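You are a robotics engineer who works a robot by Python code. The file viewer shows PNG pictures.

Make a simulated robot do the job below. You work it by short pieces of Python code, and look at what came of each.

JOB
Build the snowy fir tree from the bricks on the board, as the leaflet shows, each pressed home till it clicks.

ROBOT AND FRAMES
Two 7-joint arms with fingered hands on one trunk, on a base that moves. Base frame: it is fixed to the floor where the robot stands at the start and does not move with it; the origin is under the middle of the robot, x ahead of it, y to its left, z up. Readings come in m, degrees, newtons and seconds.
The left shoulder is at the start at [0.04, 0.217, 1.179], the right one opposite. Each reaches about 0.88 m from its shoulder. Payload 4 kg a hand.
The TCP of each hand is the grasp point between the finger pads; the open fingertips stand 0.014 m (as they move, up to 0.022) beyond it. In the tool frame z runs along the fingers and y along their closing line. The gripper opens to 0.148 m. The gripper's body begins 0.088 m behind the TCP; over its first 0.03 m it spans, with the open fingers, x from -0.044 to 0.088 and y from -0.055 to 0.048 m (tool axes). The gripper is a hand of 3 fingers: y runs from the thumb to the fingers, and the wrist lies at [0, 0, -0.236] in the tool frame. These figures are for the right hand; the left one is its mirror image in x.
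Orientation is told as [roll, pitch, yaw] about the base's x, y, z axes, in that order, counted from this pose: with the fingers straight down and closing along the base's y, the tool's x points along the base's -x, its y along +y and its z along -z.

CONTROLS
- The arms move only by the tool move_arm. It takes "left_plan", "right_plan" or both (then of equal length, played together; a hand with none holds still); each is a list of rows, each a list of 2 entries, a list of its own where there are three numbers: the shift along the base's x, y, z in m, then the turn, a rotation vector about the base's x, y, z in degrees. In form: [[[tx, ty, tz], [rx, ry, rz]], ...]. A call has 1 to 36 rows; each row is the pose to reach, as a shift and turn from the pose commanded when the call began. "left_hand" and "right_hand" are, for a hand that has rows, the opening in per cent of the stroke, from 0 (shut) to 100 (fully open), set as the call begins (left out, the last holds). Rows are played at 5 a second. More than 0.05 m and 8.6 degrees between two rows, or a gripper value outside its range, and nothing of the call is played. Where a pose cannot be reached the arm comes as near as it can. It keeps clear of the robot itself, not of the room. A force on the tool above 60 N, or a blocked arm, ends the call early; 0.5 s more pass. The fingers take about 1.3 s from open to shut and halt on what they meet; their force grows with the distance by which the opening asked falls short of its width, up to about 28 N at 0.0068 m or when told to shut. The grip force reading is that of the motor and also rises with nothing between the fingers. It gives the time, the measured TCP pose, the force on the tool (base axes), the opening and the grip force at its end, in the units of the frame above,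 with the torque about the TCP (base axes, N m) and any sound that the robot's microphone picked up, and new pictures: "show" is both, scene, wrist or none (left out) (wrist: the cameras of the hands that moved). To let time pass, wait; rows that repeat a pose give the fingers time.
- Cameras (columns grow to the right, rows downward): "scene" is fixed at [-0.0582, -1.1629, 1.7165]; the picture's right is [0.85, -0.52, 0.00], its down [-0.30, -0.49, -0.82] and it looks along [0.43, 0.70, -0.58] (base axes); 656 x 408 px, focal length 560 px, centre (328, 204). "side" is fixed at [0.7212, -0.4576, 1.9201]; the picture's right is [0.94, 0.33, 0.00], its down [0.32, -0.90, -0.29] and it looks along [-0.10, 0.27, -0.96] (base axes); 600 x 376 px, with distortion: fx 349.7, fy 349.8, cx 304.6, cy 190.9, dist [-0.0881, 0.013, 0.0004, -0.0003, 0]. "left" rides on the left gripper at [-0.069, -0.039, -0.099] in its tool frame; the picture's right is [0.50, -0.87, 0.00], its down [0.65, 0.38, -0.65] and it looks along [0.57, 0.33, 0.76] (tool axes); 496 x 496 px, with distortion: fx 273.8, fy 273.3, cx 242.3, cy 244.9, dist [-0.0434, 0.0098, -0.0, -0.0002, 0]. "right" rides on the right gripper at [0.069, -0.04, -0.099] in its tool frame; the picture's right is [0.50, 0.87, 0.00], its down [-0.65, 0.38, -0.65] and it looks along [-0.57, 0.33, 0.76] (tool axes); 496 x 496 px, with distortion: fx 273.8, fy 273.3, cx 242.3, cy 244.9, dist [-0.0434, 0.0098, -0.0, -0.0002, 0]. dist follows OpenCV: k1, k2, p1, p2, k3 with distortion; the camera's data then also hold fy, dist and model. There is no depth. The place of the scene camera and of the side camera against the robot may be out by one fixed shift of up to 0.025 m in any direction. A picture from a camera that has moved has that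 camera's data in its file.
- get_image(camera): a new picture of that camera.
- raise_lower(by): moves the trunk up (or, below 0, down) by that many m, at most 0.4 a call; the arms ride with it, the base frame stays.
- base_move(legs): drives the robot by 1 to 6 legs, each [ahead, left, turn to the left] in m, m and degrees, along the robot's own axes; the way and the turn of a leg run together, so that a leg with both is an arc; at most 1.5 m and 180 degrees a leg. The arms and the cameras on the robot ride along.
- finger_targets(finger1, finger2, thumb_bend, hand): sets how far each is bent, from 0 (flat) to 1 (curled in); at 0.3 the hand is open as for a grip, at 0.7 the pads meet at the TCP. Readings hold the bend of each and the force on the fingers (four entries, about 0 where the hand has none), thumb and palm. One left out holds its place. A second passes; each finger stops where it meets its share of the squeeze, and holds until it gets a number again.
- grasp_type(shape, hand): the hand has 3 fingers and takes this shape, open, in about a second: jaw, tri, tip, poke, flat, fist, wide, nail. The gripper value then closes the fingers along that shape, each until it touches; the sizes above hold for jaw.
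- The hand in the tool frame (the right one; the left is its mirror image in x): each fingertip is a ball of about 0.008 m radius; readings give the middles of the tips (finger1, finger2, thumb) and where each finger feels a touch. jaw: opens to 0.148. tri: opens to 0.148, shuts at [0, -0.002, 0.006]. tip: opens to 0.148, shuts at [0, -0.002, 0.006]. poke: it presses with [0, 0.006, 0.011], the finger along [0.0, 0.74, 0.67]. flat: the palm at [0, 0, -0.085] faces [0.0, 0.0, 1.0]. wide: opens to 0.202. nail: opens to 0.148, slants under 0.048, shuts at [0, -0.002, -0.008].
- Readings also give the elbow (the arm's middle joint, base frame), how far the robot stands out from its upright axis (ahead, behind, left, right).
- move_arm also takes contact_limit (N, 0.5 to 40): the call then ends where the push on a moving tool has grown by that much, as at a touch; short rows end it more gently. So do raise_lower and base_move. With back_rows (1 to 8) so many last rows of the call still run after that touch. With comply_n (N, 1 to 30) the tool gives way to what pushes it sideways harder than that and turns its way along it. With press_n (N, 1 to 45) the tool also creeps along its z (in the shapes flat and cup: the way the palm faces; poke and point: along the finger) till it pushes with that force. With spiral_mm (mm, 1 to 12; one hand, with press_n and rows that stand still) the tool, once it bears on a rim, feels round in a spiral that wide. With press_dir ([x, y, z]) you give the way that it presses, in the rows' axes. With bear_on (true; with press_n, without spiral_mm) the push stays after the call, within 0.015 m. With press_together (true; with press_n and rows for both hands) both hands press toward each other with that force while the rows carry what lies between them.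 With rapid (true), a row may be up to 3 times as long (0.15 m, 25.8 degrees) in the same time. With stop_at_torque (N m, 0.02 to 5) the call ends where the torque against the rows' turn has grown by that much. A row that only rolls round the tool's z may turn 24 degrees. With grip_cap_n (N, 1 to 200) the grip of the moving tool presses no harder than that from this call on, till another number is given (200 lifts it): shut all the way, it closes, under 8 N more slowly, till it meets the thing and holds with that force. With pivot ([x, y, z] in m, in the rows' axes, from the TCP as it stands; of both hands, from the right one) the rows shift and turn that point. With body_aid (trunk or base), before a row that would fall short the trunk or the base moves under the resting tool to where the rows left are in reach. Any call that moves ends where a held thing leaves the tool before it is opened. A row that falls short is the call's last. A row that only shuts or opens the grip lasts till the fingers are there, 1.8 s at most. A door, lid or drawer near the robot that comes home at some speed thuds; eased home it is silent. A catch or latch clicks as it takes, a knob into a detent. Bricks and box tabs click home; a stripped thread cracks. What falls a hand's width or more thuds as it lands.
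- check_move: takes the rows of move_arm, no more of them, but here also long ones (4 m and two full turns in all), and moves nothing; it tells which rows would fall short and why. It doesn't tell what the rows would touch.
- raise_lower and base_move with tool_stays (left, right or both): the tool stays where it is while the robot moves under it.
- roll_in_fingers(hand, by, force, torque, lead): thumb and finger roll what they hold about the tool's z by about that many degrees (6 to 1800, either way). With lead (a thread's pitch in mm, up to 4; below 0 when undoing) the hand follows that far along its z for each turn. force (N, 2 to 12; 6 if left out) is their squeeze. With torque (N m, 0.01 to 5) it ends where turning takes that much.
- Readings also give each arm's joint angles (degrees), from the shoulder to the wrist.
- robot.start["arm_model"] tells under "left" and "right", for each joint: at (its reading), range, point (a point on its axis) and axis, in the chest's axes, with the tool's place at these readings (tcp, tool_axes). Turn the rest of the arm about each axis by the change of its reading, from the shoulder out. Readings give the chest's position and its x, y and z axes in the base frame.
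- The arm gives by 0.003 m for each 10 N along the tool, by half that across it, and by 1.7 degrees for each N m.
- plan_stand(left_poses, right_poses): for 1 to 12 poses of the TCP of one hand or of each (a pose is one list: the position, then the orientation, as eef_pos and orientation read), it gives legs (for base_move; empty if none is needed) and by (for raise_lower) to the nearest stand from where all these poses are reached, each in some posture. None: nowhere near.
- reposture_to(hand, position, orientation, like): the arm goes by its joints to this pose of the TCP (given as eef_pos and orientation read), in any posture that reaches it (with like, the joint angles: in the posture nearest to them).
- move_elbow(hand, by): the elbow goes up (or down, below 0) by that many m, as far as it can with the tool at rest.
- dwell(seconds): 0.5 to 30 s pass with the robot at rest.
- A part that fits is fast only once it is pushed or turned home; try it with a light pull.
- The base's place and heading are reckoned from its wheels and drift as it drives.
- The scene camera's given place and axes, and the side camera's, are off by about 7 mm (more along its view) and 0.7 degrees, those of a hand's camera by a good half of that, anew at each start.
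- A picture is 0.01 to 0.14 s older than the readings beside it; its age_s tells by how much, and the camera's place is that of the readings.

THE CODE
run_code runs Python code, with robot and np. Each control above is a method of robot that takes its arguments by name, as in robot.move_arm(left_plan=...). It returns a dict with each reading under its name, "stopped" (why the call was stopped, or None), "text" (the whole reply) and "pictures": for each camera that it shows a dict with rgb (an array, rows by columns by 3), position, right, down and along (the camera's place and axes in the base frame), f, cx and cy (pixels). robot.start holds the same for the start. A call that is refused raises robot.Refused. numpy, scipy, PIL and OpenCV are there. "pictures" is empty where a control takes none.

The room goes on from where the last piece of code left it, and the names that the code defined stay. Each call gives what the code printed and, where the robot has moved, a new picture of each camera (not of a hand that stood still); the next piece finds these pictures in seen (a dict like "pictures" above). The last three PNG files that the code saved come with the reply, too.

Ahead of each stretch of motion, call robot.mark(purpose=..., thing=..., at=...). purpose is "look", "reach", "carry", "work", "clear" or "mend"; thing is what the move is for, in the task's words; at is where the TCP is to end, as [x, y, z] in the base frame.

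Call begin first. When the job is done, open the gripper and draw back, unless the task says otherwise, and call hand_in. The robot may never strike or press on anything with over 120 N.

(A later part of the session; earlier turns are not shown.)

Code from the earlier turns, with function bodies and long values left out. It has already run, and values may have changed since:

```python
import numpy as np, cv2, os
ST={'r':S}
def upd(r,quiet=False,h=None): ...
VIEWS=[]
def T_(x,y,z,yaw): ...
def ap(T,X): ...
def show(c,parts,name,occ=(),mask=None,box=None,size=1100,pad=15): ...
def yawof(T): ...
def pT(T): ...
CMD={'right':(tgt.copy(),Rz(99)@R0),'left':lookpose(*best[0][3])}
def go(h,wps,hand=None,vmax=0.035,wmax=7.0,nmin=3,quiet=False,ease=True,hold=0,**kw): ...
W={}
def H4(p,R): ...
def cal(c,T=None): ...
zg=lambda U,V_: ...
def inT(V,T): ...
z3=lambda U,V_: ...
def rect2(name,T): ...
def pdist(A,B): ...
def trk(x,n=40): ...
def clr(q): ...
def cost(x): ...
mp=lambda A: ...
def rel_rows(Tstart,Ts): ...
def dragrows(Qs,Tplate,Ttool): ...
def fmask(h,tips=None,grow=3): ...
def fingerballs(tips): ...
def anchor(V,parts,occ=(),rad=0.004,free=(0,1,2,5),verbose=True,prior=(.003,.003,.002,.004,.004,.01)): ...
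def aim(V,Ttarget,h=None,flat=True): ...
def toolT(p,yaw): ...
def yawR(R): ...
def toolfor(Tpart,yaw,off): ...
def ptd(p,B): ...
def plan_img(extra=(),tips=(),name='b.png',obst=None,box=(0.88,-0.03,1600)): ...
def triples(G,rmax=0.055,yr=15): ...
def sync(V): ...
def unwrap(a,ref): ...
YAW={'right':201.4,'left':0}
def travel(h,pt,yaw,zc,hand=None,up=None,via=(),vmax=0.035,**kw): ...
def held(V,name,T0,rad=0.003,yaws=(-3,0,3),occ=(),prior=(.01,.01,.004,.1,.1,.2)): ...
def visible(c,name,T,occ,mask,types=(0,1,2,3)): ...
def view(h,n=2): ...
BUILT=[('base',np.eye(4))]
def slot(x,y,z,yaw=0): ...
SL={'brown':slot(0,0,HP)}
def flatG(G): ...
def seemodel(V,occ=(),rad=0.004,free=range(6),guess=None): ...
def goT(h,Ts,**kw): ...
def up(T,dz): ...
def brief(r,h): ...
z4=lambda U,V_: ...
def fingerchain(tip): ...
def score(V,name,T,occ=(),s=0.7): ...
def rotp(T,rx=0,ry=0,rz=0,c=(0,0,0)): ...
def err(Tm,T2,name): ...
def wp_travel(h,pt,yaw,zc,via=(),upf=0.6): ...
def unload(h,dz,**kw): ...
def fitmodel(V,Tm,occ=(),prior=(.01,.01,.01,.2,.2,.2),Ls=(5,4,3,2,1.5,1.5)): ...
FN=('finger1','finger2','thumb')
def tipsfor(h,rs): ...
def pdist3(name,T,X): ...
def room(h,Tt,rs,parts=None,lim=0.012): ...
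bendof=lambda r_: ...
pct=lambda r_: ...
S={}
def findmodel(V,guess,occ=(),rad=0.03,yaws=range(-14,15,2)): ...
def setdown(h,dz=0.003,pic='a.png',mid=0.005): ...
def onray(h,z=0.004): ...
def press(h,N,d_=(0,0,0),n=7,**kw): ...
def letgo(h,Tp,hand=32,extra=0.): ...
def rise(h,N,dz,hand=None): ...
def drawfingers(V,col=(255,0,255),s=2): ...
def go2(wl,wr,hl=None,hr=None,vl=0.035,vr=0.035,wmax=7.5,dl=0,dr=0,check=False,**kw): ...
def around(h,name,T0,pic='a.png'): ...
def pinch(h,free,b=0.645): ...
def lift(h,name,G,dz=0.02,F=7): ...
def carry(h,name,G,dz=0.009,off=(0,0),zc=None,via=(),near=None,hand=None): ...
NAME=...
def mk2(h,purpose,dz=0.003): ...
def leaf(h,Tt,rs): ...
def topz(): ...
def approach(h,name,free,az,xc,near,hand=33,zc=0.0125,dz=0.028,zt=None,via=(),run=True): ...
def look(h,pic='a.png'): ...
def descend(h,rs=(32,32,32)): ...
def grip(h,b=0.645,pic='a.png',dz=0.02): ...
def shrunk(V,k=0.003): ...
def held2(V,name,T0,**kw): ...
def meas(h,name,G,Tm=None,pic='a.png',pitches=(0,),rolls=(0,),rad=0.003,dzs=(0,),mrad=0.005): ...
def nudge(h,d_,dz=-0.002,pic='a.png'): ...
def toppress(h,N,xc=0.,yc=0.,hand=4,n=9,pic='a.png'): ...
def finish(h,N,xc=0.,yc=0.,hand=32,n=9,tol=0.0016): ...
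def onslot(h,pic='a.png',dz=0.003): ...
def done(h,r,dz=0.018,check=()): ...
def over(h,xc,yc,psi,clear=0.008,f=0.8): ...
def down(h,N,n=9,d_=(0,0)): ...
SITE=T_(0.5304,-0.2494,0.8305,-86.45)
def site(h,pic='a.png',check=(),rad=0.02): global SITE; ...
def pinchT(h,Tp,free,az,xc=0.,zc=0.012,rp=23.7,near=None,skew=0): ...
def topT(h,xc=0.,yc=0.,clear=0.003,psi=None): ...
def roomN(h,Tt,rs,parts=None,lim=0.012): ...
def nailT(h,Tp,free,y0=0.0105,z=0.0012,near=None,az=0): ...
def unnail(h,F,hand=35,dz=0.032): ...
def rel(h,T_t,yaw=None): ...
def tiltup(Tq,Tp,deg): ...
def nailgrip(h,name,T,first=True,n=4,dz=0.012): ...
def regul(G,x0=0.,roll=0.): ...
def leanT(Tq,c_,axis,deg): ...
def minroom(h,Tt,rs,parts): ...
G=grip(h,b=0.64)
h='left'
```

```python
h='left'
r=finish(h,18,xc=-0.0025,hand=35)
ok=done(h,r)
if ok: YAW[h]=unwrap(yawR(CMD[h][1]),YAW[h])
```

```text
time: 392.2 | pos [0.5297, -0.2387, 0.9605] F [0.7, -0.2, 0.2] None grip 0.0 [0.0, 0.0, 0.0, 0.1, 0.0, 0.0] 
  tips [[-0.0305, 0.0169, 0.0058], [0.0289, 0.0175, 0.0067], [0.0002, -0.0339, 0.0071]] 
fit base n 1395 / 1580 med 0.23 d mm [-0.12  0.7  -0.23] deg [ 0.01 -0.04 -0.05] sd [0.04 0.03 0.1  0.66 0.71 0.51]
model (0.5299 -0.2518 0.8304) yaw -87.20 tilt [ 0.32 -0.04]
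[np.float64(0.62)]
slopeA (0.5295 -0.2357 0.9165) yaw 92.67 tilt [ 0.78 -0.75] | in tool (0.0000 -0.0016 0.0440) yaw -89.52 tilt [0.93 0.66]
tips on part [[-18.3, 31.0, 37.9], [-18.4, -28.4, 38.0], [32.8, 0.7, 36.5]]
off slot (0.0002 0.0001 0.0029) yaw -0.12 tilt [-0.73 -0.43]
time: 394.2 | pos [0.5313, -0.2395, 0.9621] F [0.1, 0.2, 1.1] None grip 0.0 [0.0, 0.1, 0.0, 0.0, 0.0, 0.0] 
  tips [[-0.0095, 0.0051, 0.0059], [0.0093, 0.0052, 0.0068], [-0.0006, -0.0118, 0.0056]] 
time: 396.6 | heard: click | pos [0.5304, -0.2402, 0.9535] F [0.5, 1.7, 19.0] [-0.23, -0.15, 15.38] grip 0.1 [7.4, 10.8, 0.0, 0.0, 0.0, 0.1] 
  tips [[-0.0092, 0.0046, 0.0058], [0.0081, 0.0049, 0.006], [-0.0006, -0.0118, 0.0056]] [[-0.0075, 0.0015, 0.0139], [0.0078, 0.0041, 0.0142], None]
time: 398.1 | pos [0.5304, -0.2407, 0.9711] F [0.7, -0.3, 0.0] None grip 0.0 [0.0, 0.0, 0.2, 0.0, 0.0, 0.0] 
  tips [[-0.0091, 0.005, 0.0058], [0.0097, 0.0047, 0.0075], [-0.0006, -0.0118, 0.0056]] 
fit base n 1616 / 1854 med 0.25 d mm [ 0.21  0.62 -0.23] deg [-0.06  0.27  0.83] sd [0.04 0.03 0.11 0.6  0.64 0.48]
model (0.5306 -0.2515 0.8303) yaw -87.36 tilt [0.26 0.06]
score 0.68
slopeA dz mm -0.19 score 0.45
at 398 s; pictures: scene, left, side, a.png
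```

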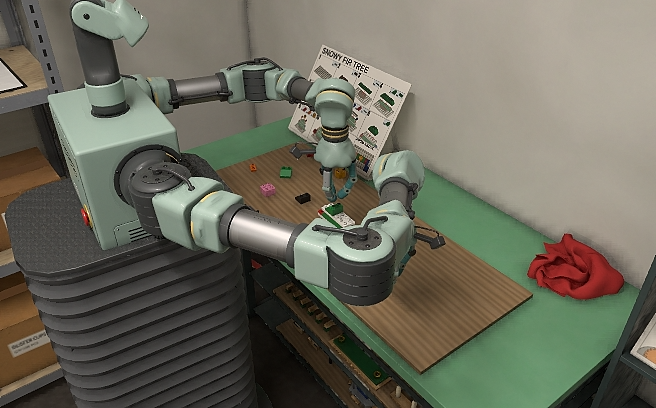

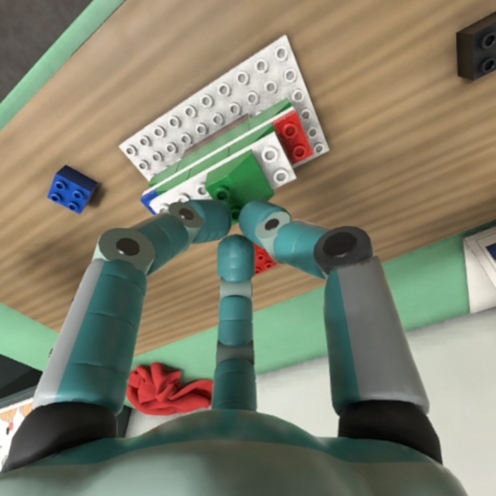

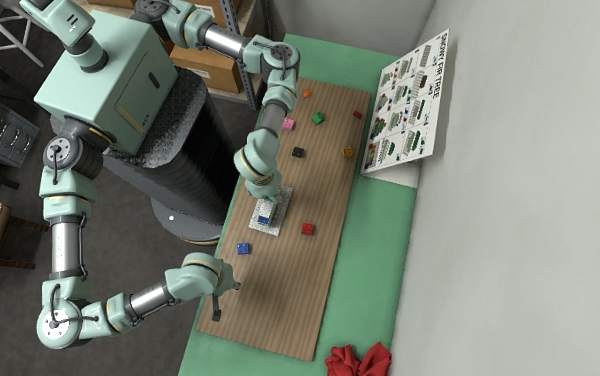

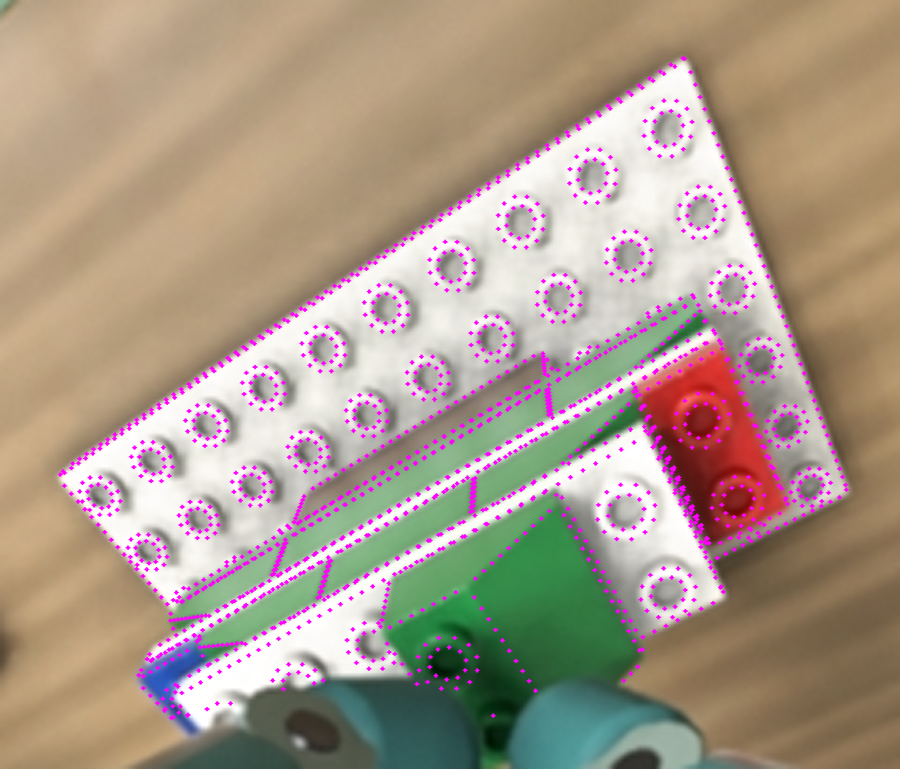

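```python
h='left'
Tgr,psi=pinchT(h,W['slopeC'],'finger2',0,-0.003,zc=0.0128,near=90);print(psi,room(h,Tgr,(33,33,33)),leaf(h,Tgr,(33,33,33)))
Tq,ps2=pinchT(h,SITE@SL['slopeC'],'finger2',0,-0.003,zc=0.0128,near=120);print(ps2,room(h,Tq,(24,33,24)),room(h,Tq,(33,33,33)))
print(robot.check_move(left_plan=[rel(h,Tq)])['text'].split('\n')[0])
T=approach(h,'slopeC','finger2',0,-0.003,90,hand=33,zc=0.0128,zt=0.975)
```

```text
81.92509730376844 [('finger1', 'slopeC', np.float64(3.2)), ('thumb', 'slopeC', np.float64(3.3))] 135.3
122.64224885155062 [('finger1', 'g22', np.float64(8.4)), ('finger1', 'slopeD', np.float64(8.6)), ('finger1', 'w26', np.float64(2.3)), ('finger1', 'slopeA', np.float64(3.9)), ('finger2', 'w26', np.float64(5.2)), ('thumb', 'g22', np.float64(8.4)), ('thumb', 'slopeD', np.float64(8.6)), ('thumb', 'w26', np.float64(2.3)), ('thumb', 'slopeA', np.float64(3.9))] [('finger1', 'g22', np.float64(11.8)), ('finger1', 'w26', np.float64(7.1)), ('finger1', 'slopeA', np.float64(5.8)), ('finger2', 'w26', np.float64(5.2)), ('thumb', 'g22', np.float64(11.8)), ('thumb', 'w26', np.float64(7.1)), ('thumb', 'slopeA', np.float64(5.8))]
every row is in reach
19 rows, yaw 183 -> 82 every row is in reach
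time: 402.4 | pos [0.5644, 0.0855, 0.8779] F [-0.3, -0.1, -0.1] None grip 0.0 [0.0, 0.0, 0.1, 0.0, 0.0, 0.0] 
  tips [[-0.0285, 0.0162, 0.0063], [0.0288, 0.0164, 0.0058], [-0.0004, -0.0315, 0.0057]] 
fit slopeC n 129 / 150 med 0.28 d mm [-0.08  0.39  0.  ] deg [ 0.    0.   -0.77] sd [0.06 0.07 5.78]
fit slopeC n 129 / 150 med 0.20 d mm [-0.27 -0.29 -1.33] deg [0.   0.   0.11] sd [0.14 0.15 0.36 4.54]
(0.5670 0.0918 0.8285) yaw -128.74 tilt [-0.08  0.08] (-0.0053 -0.0026 0.0483) yaw 30.58 tilt [-0.23  0.29] score 0.66
at 402 s; pictures: scene, left, side, a.png
```

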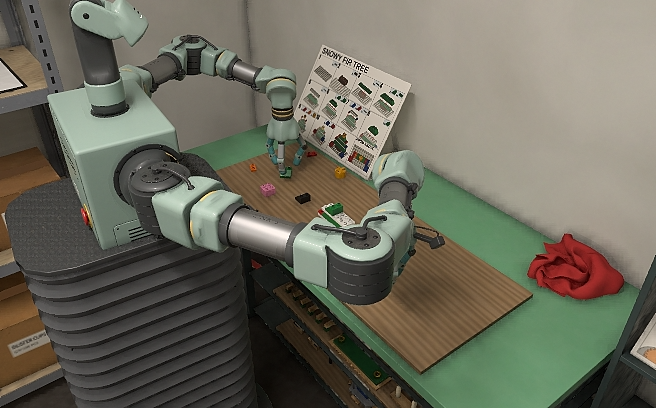

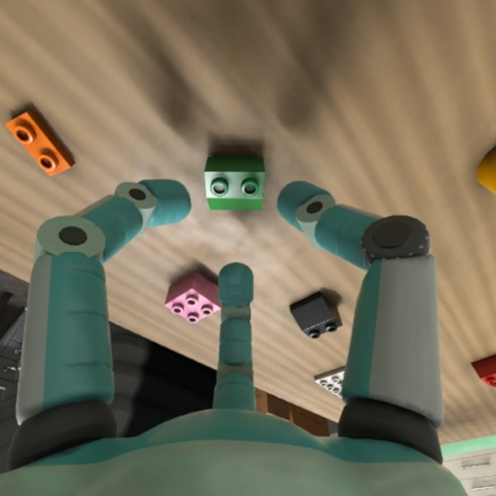

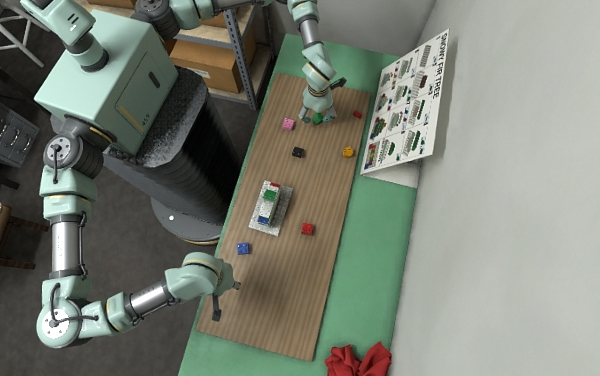

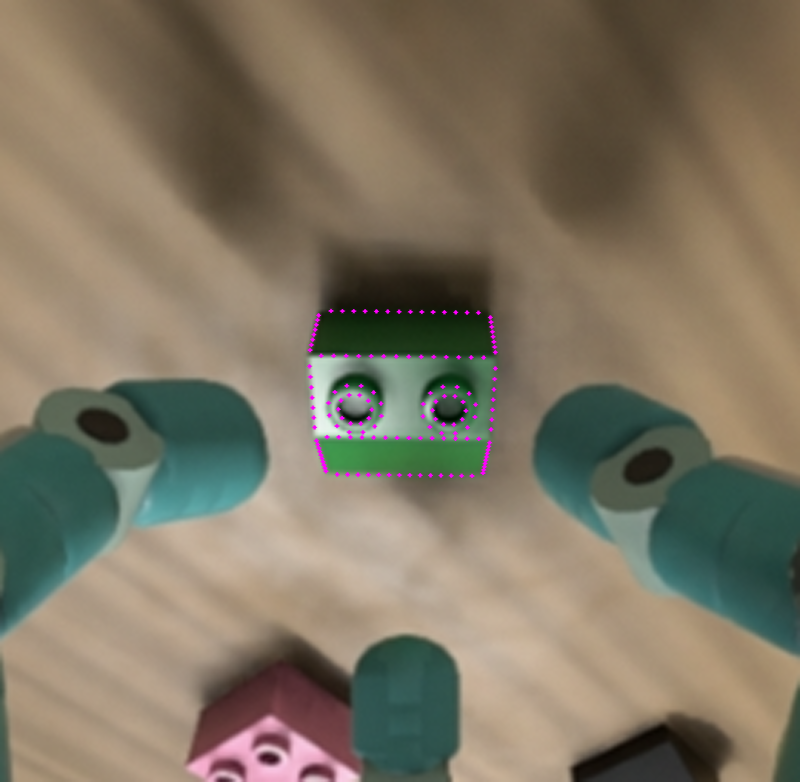

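```python
h='left';g=S[h+'g'];V=cal(VIEWS[-1])
T0=g['T'].copy();c_=np.array(V['position']);d_=T0[:3,3]+[0,0,.012]-c_;T0[:3,3]+=d_*(0.8298-T0[2,3])/d_[2];g['T']=T0
r=descend(h)
G=grip(h,b=0.64)
```

```text
time: 404.0 | pos [0.5619, 0.0865, 0.848] F [0.2, -0.4, 0.3] None grip 0.1 [0.0, 0.0, 0.0, 0.1, 0.0, 0.0] 
  tips [[-0.0285, 0.0162, 0.0063], [0.0288, 0.0164, 0.0058], [-0.0004, -0.0315, 0.0057]] 
fit slopeC n 121 / 146 med 0.30 d mm [-0.29 -0.76 -1.06] deg [0.   0.   2.34] sd [0.16 0.16 0.3  4.82]
(0.5677 0.0922 0.8287) yaw -128.40 tilt [-0.08  0.08] (-0.0056 -0.0047 0.0194) yaw 29.78 tilt [-0.07 -0.  ] 0.53
[[-9.5, -29.5, 13.1], [40.3, -1.2, 13.5], [-8.8, 25.8, 13.7]]
time: 405.3 | pos [0.5639, 0.0854, 0.851] F [1.9, -0.2, 5.2] [1.2, -0.14, 2.54] grip 14.9 [16.0, 0.1, 0.0, 0.1, 14.3, 0.0] 
  tips [[-0.0229, 0.019, 0.0104], [0.0288, 0.0164, 0.0058], [-0.0002, -0.015, 0.0029]] [[-0.0207, 0.0144, 0.0094], None, [-0.0028, -0.0107, 0.0042]]
[0.57, 0.57, 0.64]
[np.float64(0.17), np.float64(0.17)]
slopeC (0.5670 0.0905 0.8276) yaw -135.48 tilt [2.84 1.73] | in tool (-0.0041 -0.0032 0.0229) yaw 36.91 tilt [-2.35 -2.75]
tips on part [[-0.9, -29.2, 12.2], [39.1, 3.9, 14.8], [-2.7, 11.5, 20.4]]
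time: 406.5 | pos [0.5621, 0.0864, 0.8713] F [0.2, 0.0, 0.6] None grip 11.8 [11.6, 0.1, 0.1, 0.0, 11.5, 0.0] 
  tips [[-0.0248, 0.0194, 0.0099], [0.0288, 0.0164, 0.0058], [-0.0003, -0.0132, 0.0018]] [[-0.021, 0.016, 0.009], None, [-0.0034, -0.0091, 0.0033]]
[np.float64(0.19), np.float64(0.13), np.float64(0.12)]
slopeC (0.5615 0.0929 0.8419) yaw -137.22 tilt [-2.1 -4.5] | in tool (-0.0056 0.0026 0.0279) yaw 38.63 tilt [4.64 1.32]
tips on part [[-5.9, -25.7, 16.8], [33.6, 9.9, 25.2], [-7.8, 14.8, 26.1]]
at 407 s; pictures: scene, left, side, a.png
```

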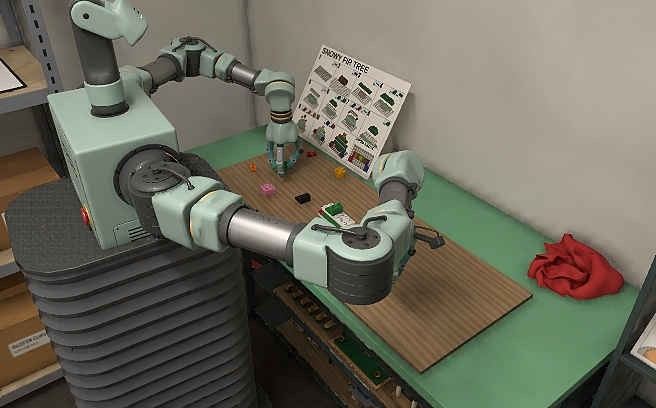

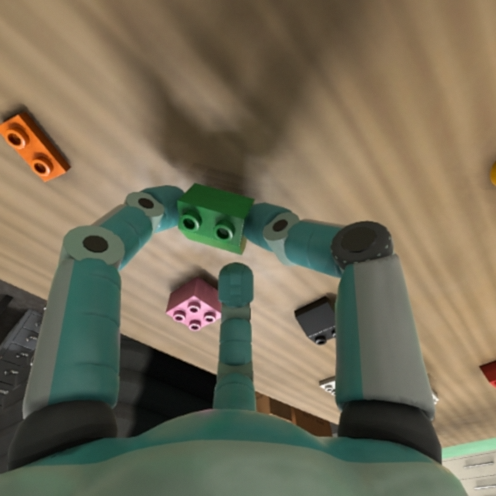

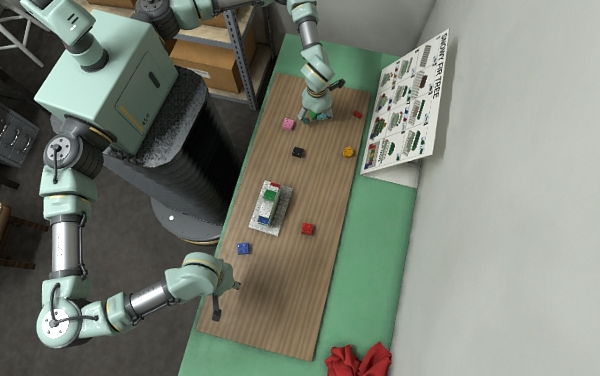

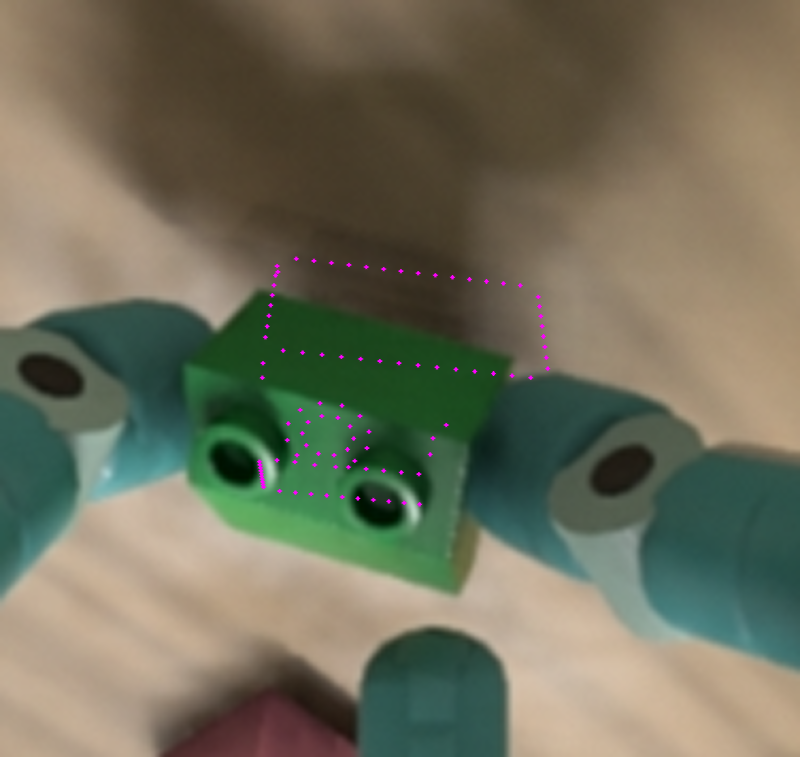

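```python
h='left';V=view(h);sync(V)
tp=np.array(ST['r'][h+'_fingertips']);print(tp,ST['r'][h+'_finger forces'])
a_=tp[2]-tp[0];a_/=np.linalg.norm(a_);ez_=np.array([0,0,-1.]);ez_-=a_*(ez_@a_);ez_/=np.linalg.norm(ez_);ex_=np.cross(a_,ez_)
G0=H4((tp[0]+tp[2])/2-ez_*0.011+ex_*0.004,np.c_[ex_,a_,ez_]);print(pT(G0))
T,G=held2(V,'slopeC',V['Tt']@G0,pitches=(-15,0,15),rolls=(-6,0,6),yaws=(-6,0,6),dzs=(0.003,0,-0.003),rad=0.006)
show(V,[('slopeC',T)],'a.png',mask=V['mask'],pad=60,size=800)
```

```text
[[-0.0248  0.0194  0.0099]
 [ 0.0288  0.0164  0.0058]
 [-0.0003 -0.0132  0.0018]] [11.6, 0.1, 0.1, 0.0, 11.5, 0.0]
(-0.0081 0.0038 0.0166) yaw 36.93 tilt [-6.71  8.92]
[np.float64(0.66), np.float64(0.66), np.float64(0.66), np.float64(0.66), np.float64(0.66)]
slopeC (0.5585 0.0929 0.8524) yaw -136.50 tilt [-11.32  11.78] | in tool (-0.0052 0.0056 0.0175) yaw 37.92 tilt [-10.08  12.88]
tips on part [[-7.0, -19.8, 13.8], [33.4, 15.2, 7.6], [-7.7, 21.6, 9.9]]
at 407 s; pictures: a.png
```

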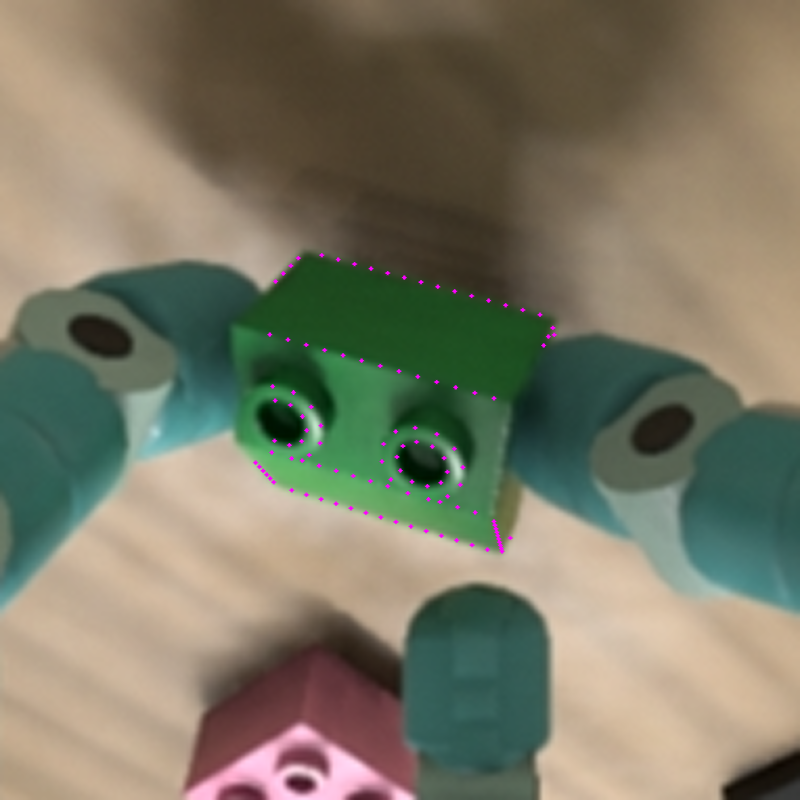

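```python
h='left'
Tt=SITE@T_(0,0,0.0025,0)@SL['slopeC']@np.linalg.inv(G);print(pT(Tt),yawR(Tt[:3,:3]))
def roomT(h,Tt,tips,parts=None,lim=0.012):
    parts=parts or ([(n,SITE@t) for n,t in BUILT]);out=[]
    for f,t in zip(FN,tips):
        B=fingerballs([t]);X=ap(Tt,np.array([b[0] for b in B]));rr=np.array([b[1] for b in B])-0.001
        for n,T in parts:
            ds=(pdist3(n,T,X)-rr).min()
            if ds<lim: out.append((f,n,round(float(ds)*1e3,1)))
    return out
print(roomT(h,Tt,tp));print(room(h,Tt,(36,36,36),parts=[(n,SITE@t) for n,t in BUILT]+[('slopeC',SITE@SL['slopeC'])]))
print((ap(np.linalg.inv(SITE@SL['slopeC'])@Tt,tipsfor(h,(36,36,36)))*1e3).round(1))
print(robot.check_move(left_plan=[rel(h,Tt)])['text'])
```

```text
(0.5437 -0.2676 0.9308) yaw -50.62 tilt [-16.34  -0.72] 129.37649642881857
[('finger1', 'g22', 11.4), ('finger1', 'w26', 5.1), ('finger1', 'slopeA', -0.2), ('finger2', 'w26', -1.3), ('thumb', 'g22', 8.3), ('thumb', 'slopeD', 10.0), ('thumb', 'w26', 2.5), ('thumb', 'slopeA', 1.0)]
[('finger1', 'w26', np.float64(9.9)), ('finger1', 'slopeA', np.float64(-3.5)), ('finger1', 'slopeC', np.float64(-4.4)), ('finger2', 'w26', np.float64(-0.6)), ('finger2', 'slopeC', np.float64(11.0))]
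[[-12.9 -21.4  20.8]
 [ 36.3  15.3   9.9]
 [-21.5  37.8   3.2]]
every row is in reach
left fingertips at the last pose, as now bent (base frame): [[0.511, -0.263, 0.929], [0.548, -0.3, 0.923], [0.553, -0.26, 0.925]]
at 407 s; pictures: scene, side
```

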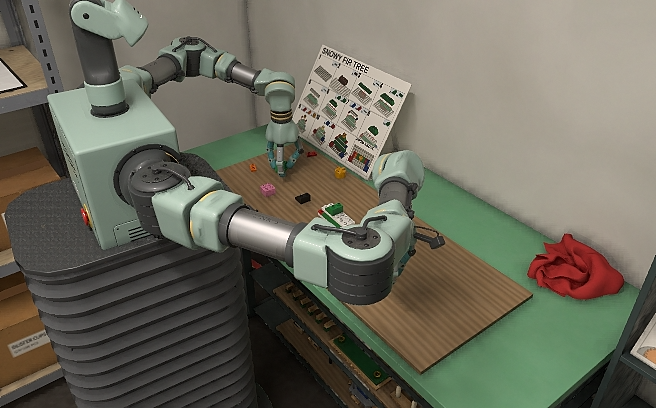

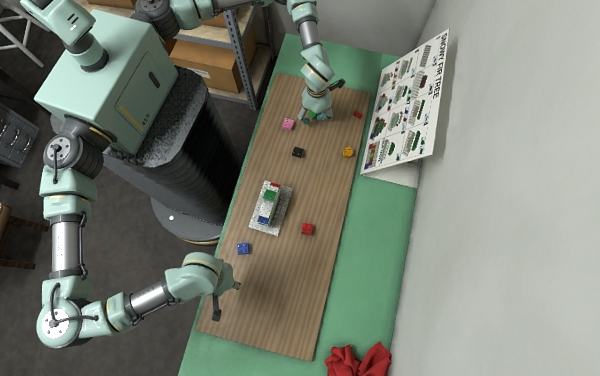

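```python
h='left';p0,Ra=CMD[h]
robot.mark(purpose='mend',thing=NAME['slopeC'],at=[float(x) for x in p0-[0,0,0.014]])
r=go(h,[(p0-[0,0,0.014],Ra)],vmax=0.012,quiet=True);brief(r,h)
r=robot.finger_targets(hand=h,thumb_bend=0.618);upd(r,True);brief(r,h);print(r[h+'_bend'])
def guessG(h,a='finger1',b='thumb',dx=0.006,dz=0.012):
    tp=np.array(ST['r'][h+'_fingertips']);A,B=tp[FN.index(a)],tp[FN.index(b)]
    a_=B-A;a_/=np.linalg.norm(a_);ez_=np.array([0,0,-1.]);ez_-=a_*(ez_@a_);ez_/=np.linalg.norm(ez_);ex_=np.cross(a_,ez_)
    return H4((A+B)/2-ez_*dz+ex_*dx,np.c_[ex_,a_,ez_])
V=view(h);sync(V)
T,G=held2(V,'slopeC',V['Tt']@guessG(h),pitches=(-10,0,10),rolls=(-6,0,6),yaws=(-6,0,6),dzs=(0.003,0,-0.003,-0.007),rad=0.006)
show(V,[('slopeC',T)],'a.png',mask=V['mask'],pad=60,size=800)
```

```text
time: 407.8 | pos [0.5617, 0.0867, 0.8578] F [0.6, 0.2, 0.1] None grip 11.6 [11.5, 0.1, 0.0, 0.1, 11.5, 0.0] 
  tips [[-0.0248, 0.0194, 0.0099], [0.0288, 0.0164, 0.0058], [-0.0003, -0.0132, 0.0018]] [[-0.0205, 0.0156, 0.0089], None, [-0.0031, -0.0088, 0.0029]]
time: 408.8 | pos [0.5618, 0.0866, 0.8579] F [0.9, 0.0, -0.4] [0.02, 0.19, 0.13] grip 0.1 [0.1, 0.0, 0.1, 0.1, 0.1, 0.0] 
  tips [[-0.0248, 0.0194, 0.0099], [0.0288, 0.0164, 0.0058], [-0.0003, -0.0237, 0.0046]] 
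[0.56, 0.57, 0.6]
[np.float64(0.7), np.float64(0.7), np.float64(0.7), np.float64(0.7), np.float64(0.53)]
slopeC (0.5605 0.0933 0.8300) yaw -128.40 tilt [-0.44 -0.28] | in tool (-0.0057 0.0028 0.0274) yaw 29.84 tilt [0.35 0.4 ]
tips on part [[-8.5, -23.9, 17.5], [36.5, 5.4, 21.9], [-8.7, 25.7, 22.7]]
at 409 s; pictures: scene, left, side, a.png
```

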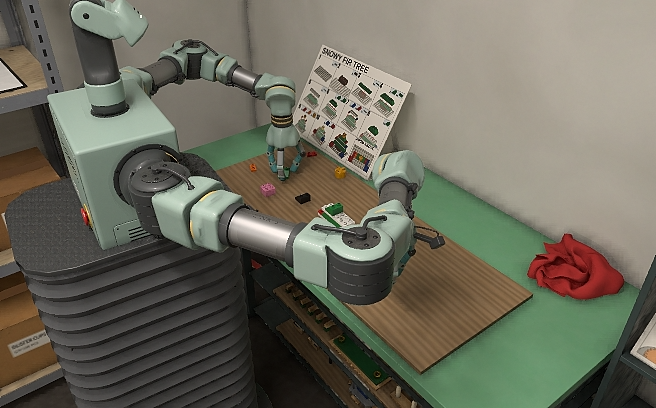

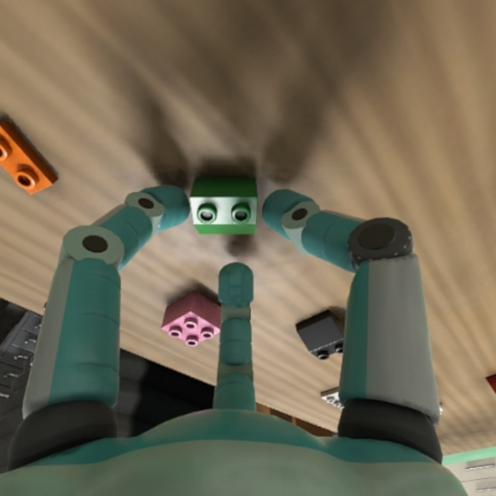

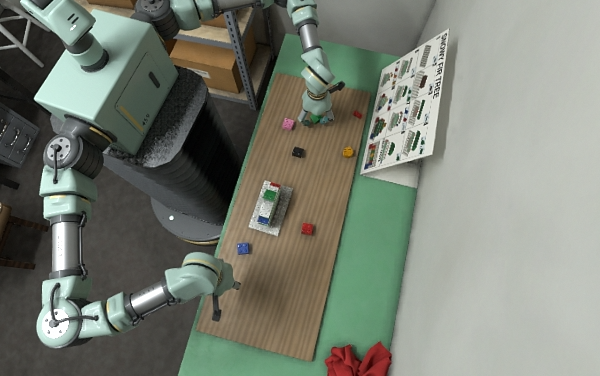

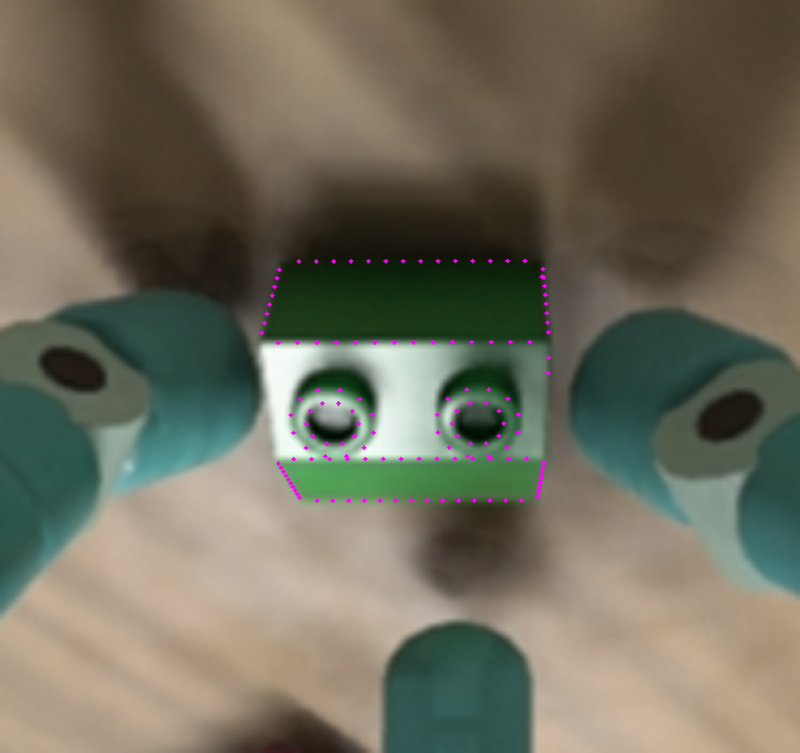

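```python
h='left';g=S[h+'g'];g['T']=T_(T[0,3],T[1,3],0.8298,yawof(T));W['slopeC']=g['T'];g['xc']=-0.002
Tgr,psi=pinchT(h,g['T'],g['free'],g['az'],g['xc'],zc=0.0125,near=82)
robot.mark(purpose='mend',thing=NAME['slopeC'],at=[float(x) for x in Tgr[:3,3]])
r=goT(h,[up(Tgr,0.008),Tgr],vmax=0.006,quiet=True,hand=32,nmin=4);brief(r,h)
V,T=around(h,'slopeC',g['T']);g['T']=T;g['G']=inT(V,T)
if max(r[h+'_finger forces'])<1:
    r=robot.finger_targets(hand=h,finger1=0.645,thumb_bend=0.618);upd(r,True);brief(r,h);print(r[h+'_bend'])
    V=view(h);sync(V);T,G=held2(V,'slopeC',V['Tt']@guessG(h,dx=0.003),pitches=(0,),rolls=(-6,0,6),yaws=(-6,0,6),dzs=(0.003,0,-0.003),rad=0.006)
    show(V,[('slopeC',T)],'a.png',mask=V['mask'],pad=60,size=800)
```

```text
time: 410.1 | pos [0.5543, 0.0845, 0.8478] F [0.1, 0.0, -0.5] None grip 0.2 [0.0, 0.0, 0.1, 0.0, 0.0, 0.0] 
  tips [[-0.0273, 0.0161, 0.0063], [0.0279, 0.0156, 0.0058], [0.0002, -0.0311, 0.0049]] 
fit slopeC n 113 / 145 med 0.23 d mm [ 0.19 -0.2  -0.43] deg [0.   0.   0.32] sd [0.14 0.16 0.29 4.66]
(0.5612 0.0929 0.8294) yaw -130.08 tilt [0. 0.] (-0.0079 -0.0069 0.0183) yaw 31.59 tilt [-0.08 -0.04] 0.58
[[-4.5, -29.8, 12.0], [42.3, -0.4, 12.4], [-5.8, 24.8, 13.4]]
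time: 411.1 | pos [0.5545, 0.0853, 0.8486] F [-0.7, 0.1, 2.8] [0.09, 0.53, 1.69] grip 9.6 [10.1, 0.0, 0.0, 0.1, 10.0, 0.0] 
  tips [[-0.0162, 0.0134, 0.0062], [0.0279, 0.0156, 0.0058], [-0.0006, -0.0259, 0.0083]] [[-0.0143, 0.0082, 0.0073], None, [-0.0019, -0.02, 0.0081]]
[0.63, 0.57, 0.62]
[np.float64(0.6), np.float64(0.6), np.float64(0.6), np.float64(0.6), np.float64(0.6)]
slopeC (0.5599 0.0909 0.8298) yaw -121.38 tilt [-0.5  -0.68] | in tool (-0.0049 -0.0047 0.0186) yaw 22.86 tilt [0.59 0.2 ]
tips on part [[-3.5, -21.1, 12.3], [37.9, -6.0, 13.2], [-4.4, 21.2, 10.2]]
at 411 s; pictures: scene, left, side, a.png
```

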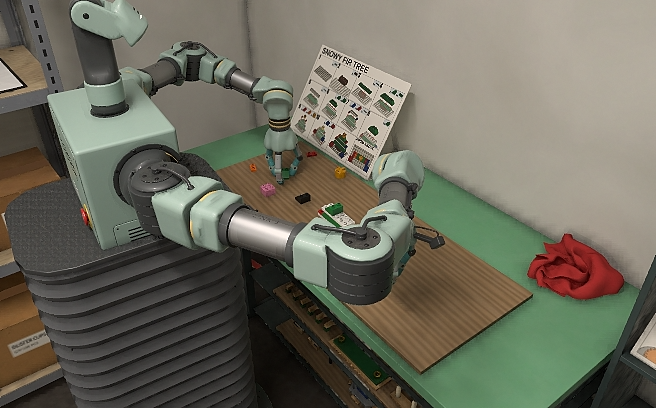

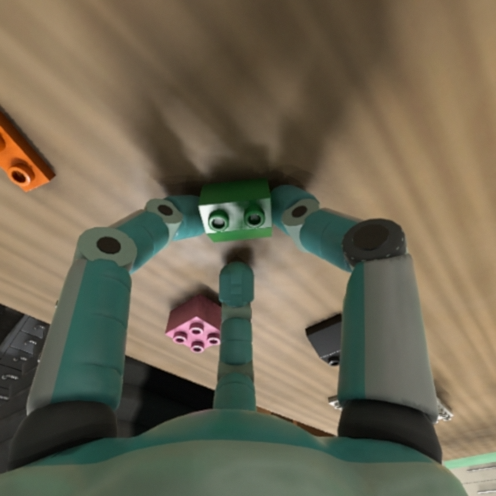

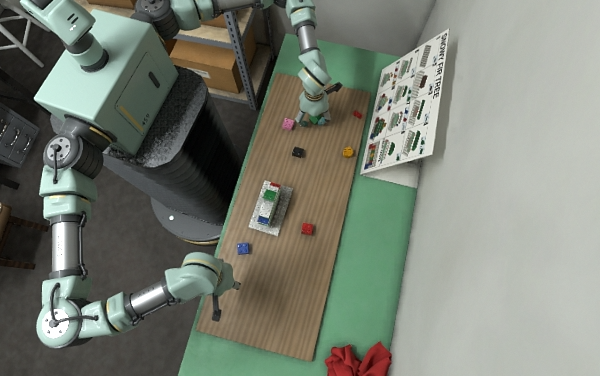

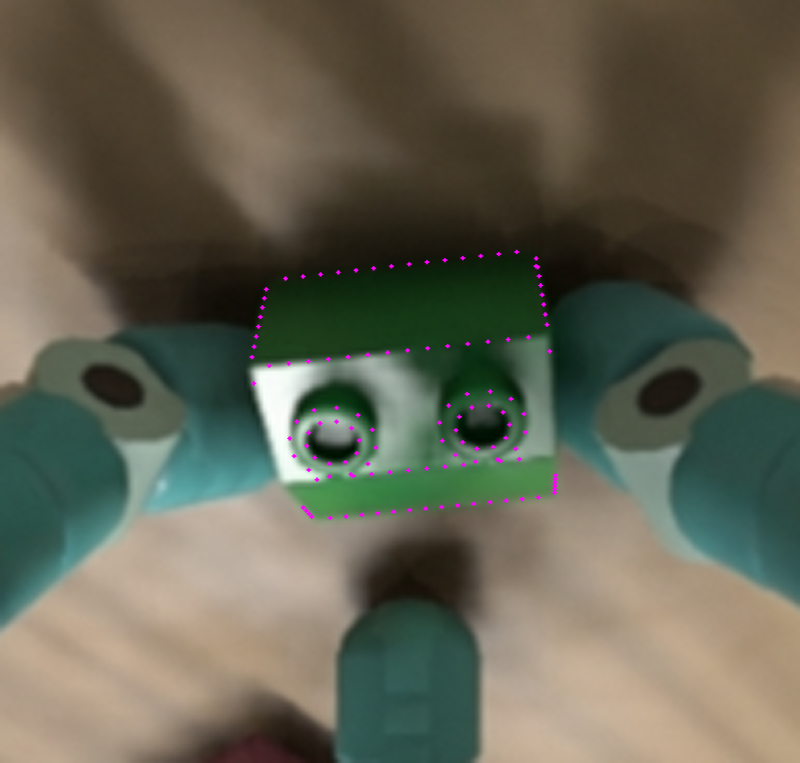

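```python
h='left'
robot.mark(purpose='carry',thing=NAME['slopeC'],at=[float(x) for x in (SITE@SL['slopeC'])[:3,3]+[0,0,0.025]])
r,G=lift(h,'slopeC',G,dz=0.02,F=2.5);S[h+'g']['G']=G
V=cal(VIEWS[-1]);show(V,[('slopeC',V['Tt']@G)],'a.png',mask=V['mask'],pad=60,size=800)
Tt=SITE@T_(0,0,0.0025,0)@SL['slopeC']@np.linalg.inv(G);print(pT(Tt),roomT(h,Tt,np.array(r[h+'_fingertips'])))
```

```text
time: 412.2 | pos [0.5539, 0.0836, 0.8668] F [-0.7, 0.0, 0.1] None grip 11.3 [11.4, 0.0, 0.0, 0.0, 11.5, 0.0] 
  tips [[-0.0157, 0.0125, 0.007], [0.0279, 0.0156, 0.0058], [-0.0006, -0.0259, 0.0083]] [[-0.0136, 0.0079, 0.0073], None, [-0.0024, -0.021, 0.0074]]
[np.float64(0.67), np.float64(0.42), np.float64(0.34)]
slopeC (0.5601 0.0888 0.8490) yaw -120.00 tilt [ 1.33 -0.59] | in tool (-0.0041 -0.0044 0.0189) yaw 21.43 tilt [ 0.36 -1.5 ]
tips on part [[-4.6, -20.3, 11.4], [37.1, -7.2, 12.8], [-4.6, 21.0, 11.2]]
(0.5286 -0.2731 0.9350) yaw -65.92 tilt [1.52 0.29] [('finger1', 'g22', 9.3), ('finger1', 'slopeD', 9.8), ('finger1', 'w26', 3.1), ('finger1', 'slopeA', 2.5), ('finger2', 'w26', 4.7), ('thumb', 'g22', 9.2), ('thumb', 'slopeD', 9.8), ('thumb', 'w26', 3.2), ('thumb', 'slopeA', 3.0)]
at 412 s; pictures: scene, left, side, a.png
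```

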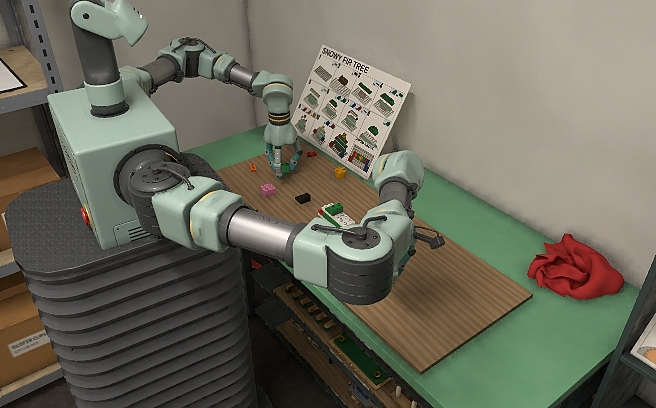

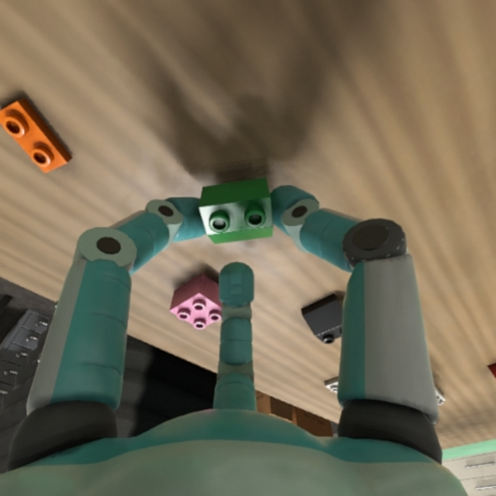

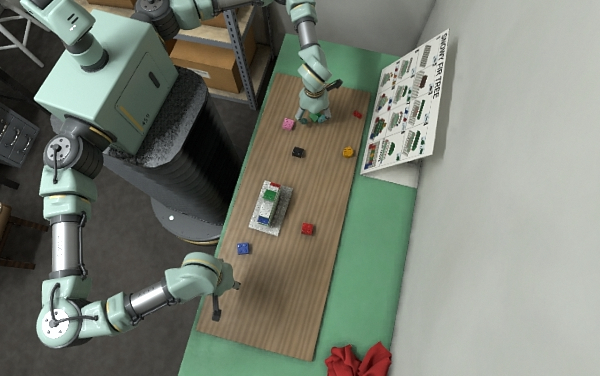

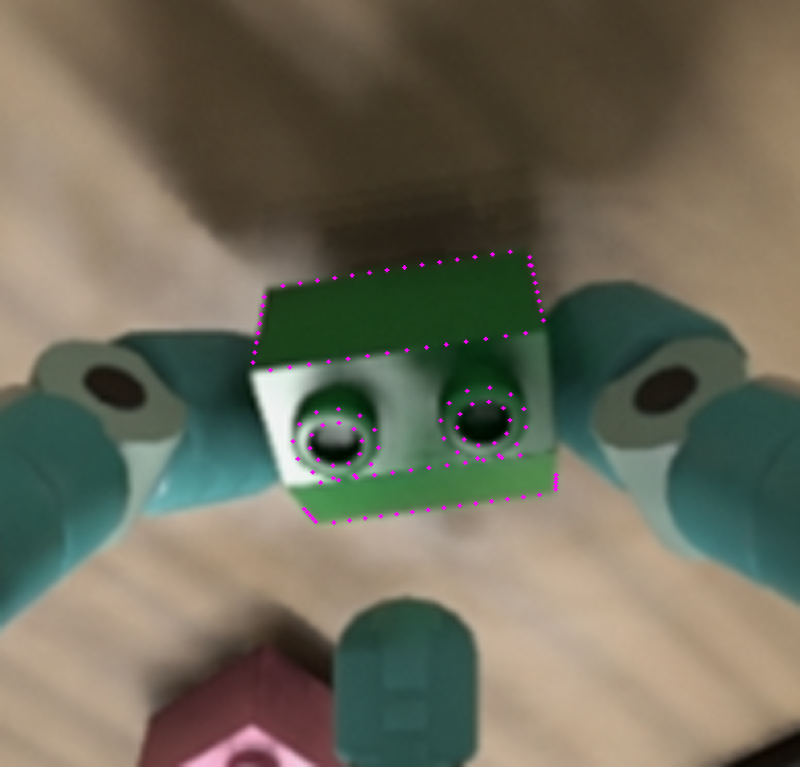

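```python
h='left'
r=carry(h,'slopeC',G,dz=0.010,off=(0.005,0))
s=meas(h,'slopeC',G,mrad=0.006)
```

```text
16 rows, yaw 81 -> 114 zc 0.968 every row is in reach
time: 415.9 | pos [0.5266, -0.2793, 0.9443] F [0.0, 0.2, -0.6] None grip 11.0 [11.2, 0.1, 0.1, 0.0, 11.2, 0.1] 
  tips [[-0.0157, 0.0125, 0.007], [0.0279, 0.0156, 0.0058], [-0.0006, -0.0259, 0.0083]] [[-0.0126, 0.0081, 0.0069], None, [-0.0024, -0.0211, 0.007]]
fit base n 905 / 985 med 0.22 d mm [-0.14  0.44  1.4 ] deg [0.03 0.02 0.18] sd [0.03 0.03 0.08 0.45 0.42 0.48]
model (0.5298 -0.2517 0.8319) yaw -87.18 tilt [ 0.02 -0.03]
[np.float64(0.68)]
slopeC (0.5302 -0.2726 0.9260) yaw -86.99 tilt [0.2  0.55] | in tool (-0.0039 -0.0044 0.0190) yaw 21.12 tilt [-0.01 -1.62]
tips on part [[-4.8, -20.3, 11.5], [37.0, -7.5, 12.6], [-4.5, 21.0, 11.3]]
off slot (0.0048 -0.0007 0.0110) yaw 0.19 tilt [-0.57  0.21]
at 416 s; pictures: scene, left, side, a.png
```

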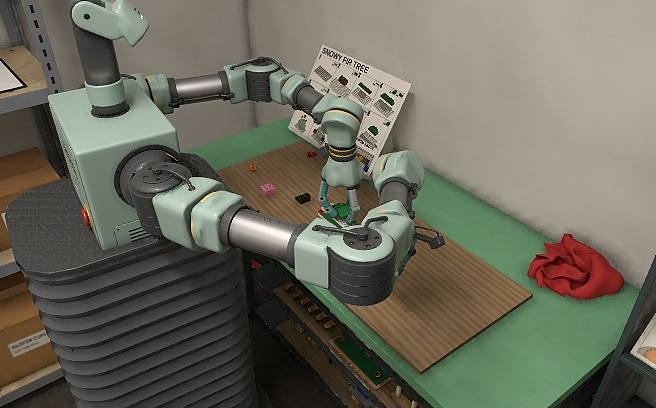

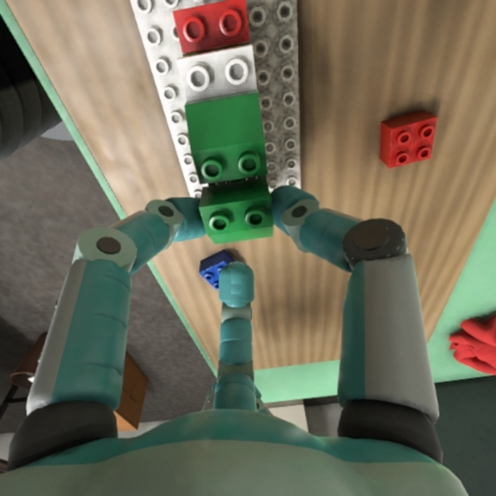

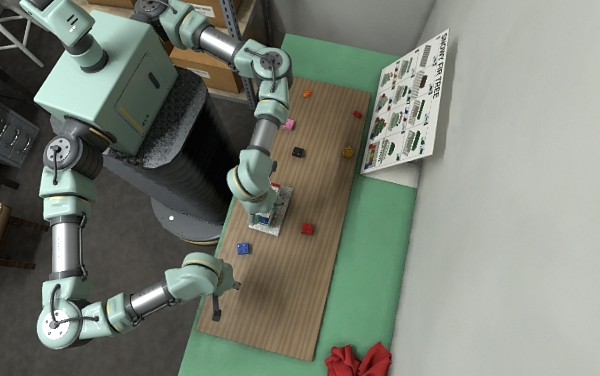

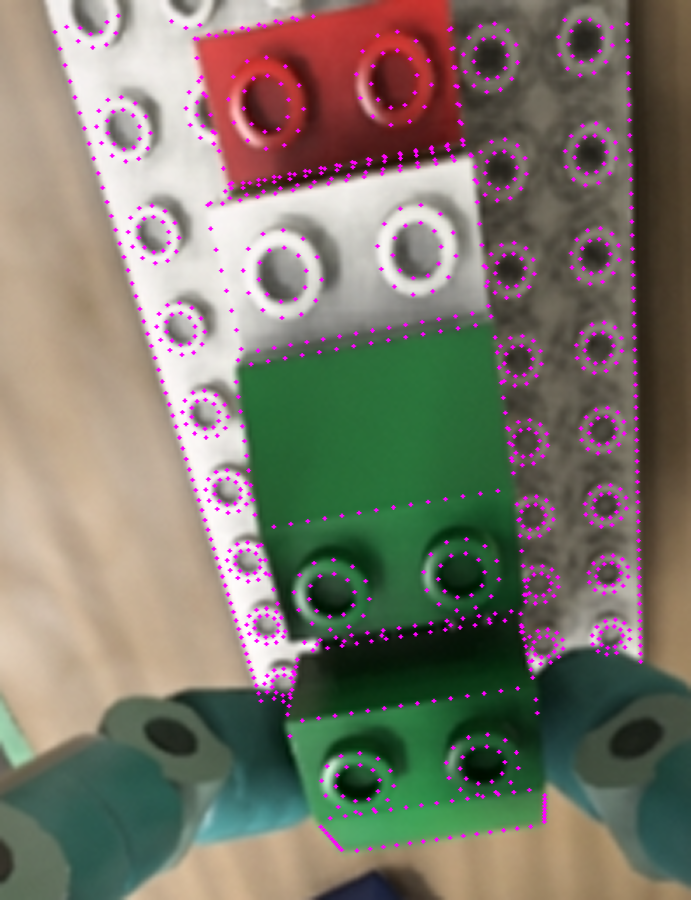

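```python
h='left'
mk2(h,'carry');s=setdown(h,dz=0.0022)
```

```text
time: 417.2 | pos [0.5289, -0.2739, 0.9345] F [0.0, -0.4, 1.9] None grip 11.3 [11.4, 0.0, 0.0, 0.0, 11.7, 0.1] 
  tips [[-0.0157, 0.0125, 0.007], [0.0279, 0.0156, 0.0058], [-0.0006, -0.0259, 0.0083]] [[-0.0131, 0.0081, 0.0076], None, [-0.0012, -0.0213, 0.0074]]
fit base n 940 / 1025 med 0.20 d mm [-0.74  0.28 -2.33] deg [0.08 0.16 0.02] sd [0.03 0.03 0.07 0.43 0.4  0.45]
model (0.5291 -0.2514 0.8296) yaw -87.16 tilt [ 0.17 -0.11]
[np.float64(0.73)]
slopeC (0.5302 -0.2679 0.9155) yaw -86.97 tilt [-0.05  0.2 ] | in tool (-0.0039 -0.0044 0.0188) yaw 21.19 tilt [-0.14 -1.67]
tips on part [[-4.7, -20.3, 11.3], [37.1, -7.5, 12.4], [-4.5, 21.0, 11.1]]
off slot (0.0004 0.0000 0.0028) yaw 0.19 tilt [-0.32 -0.2 ]
at 417 s; pictures: scene, left, side, a.png
```

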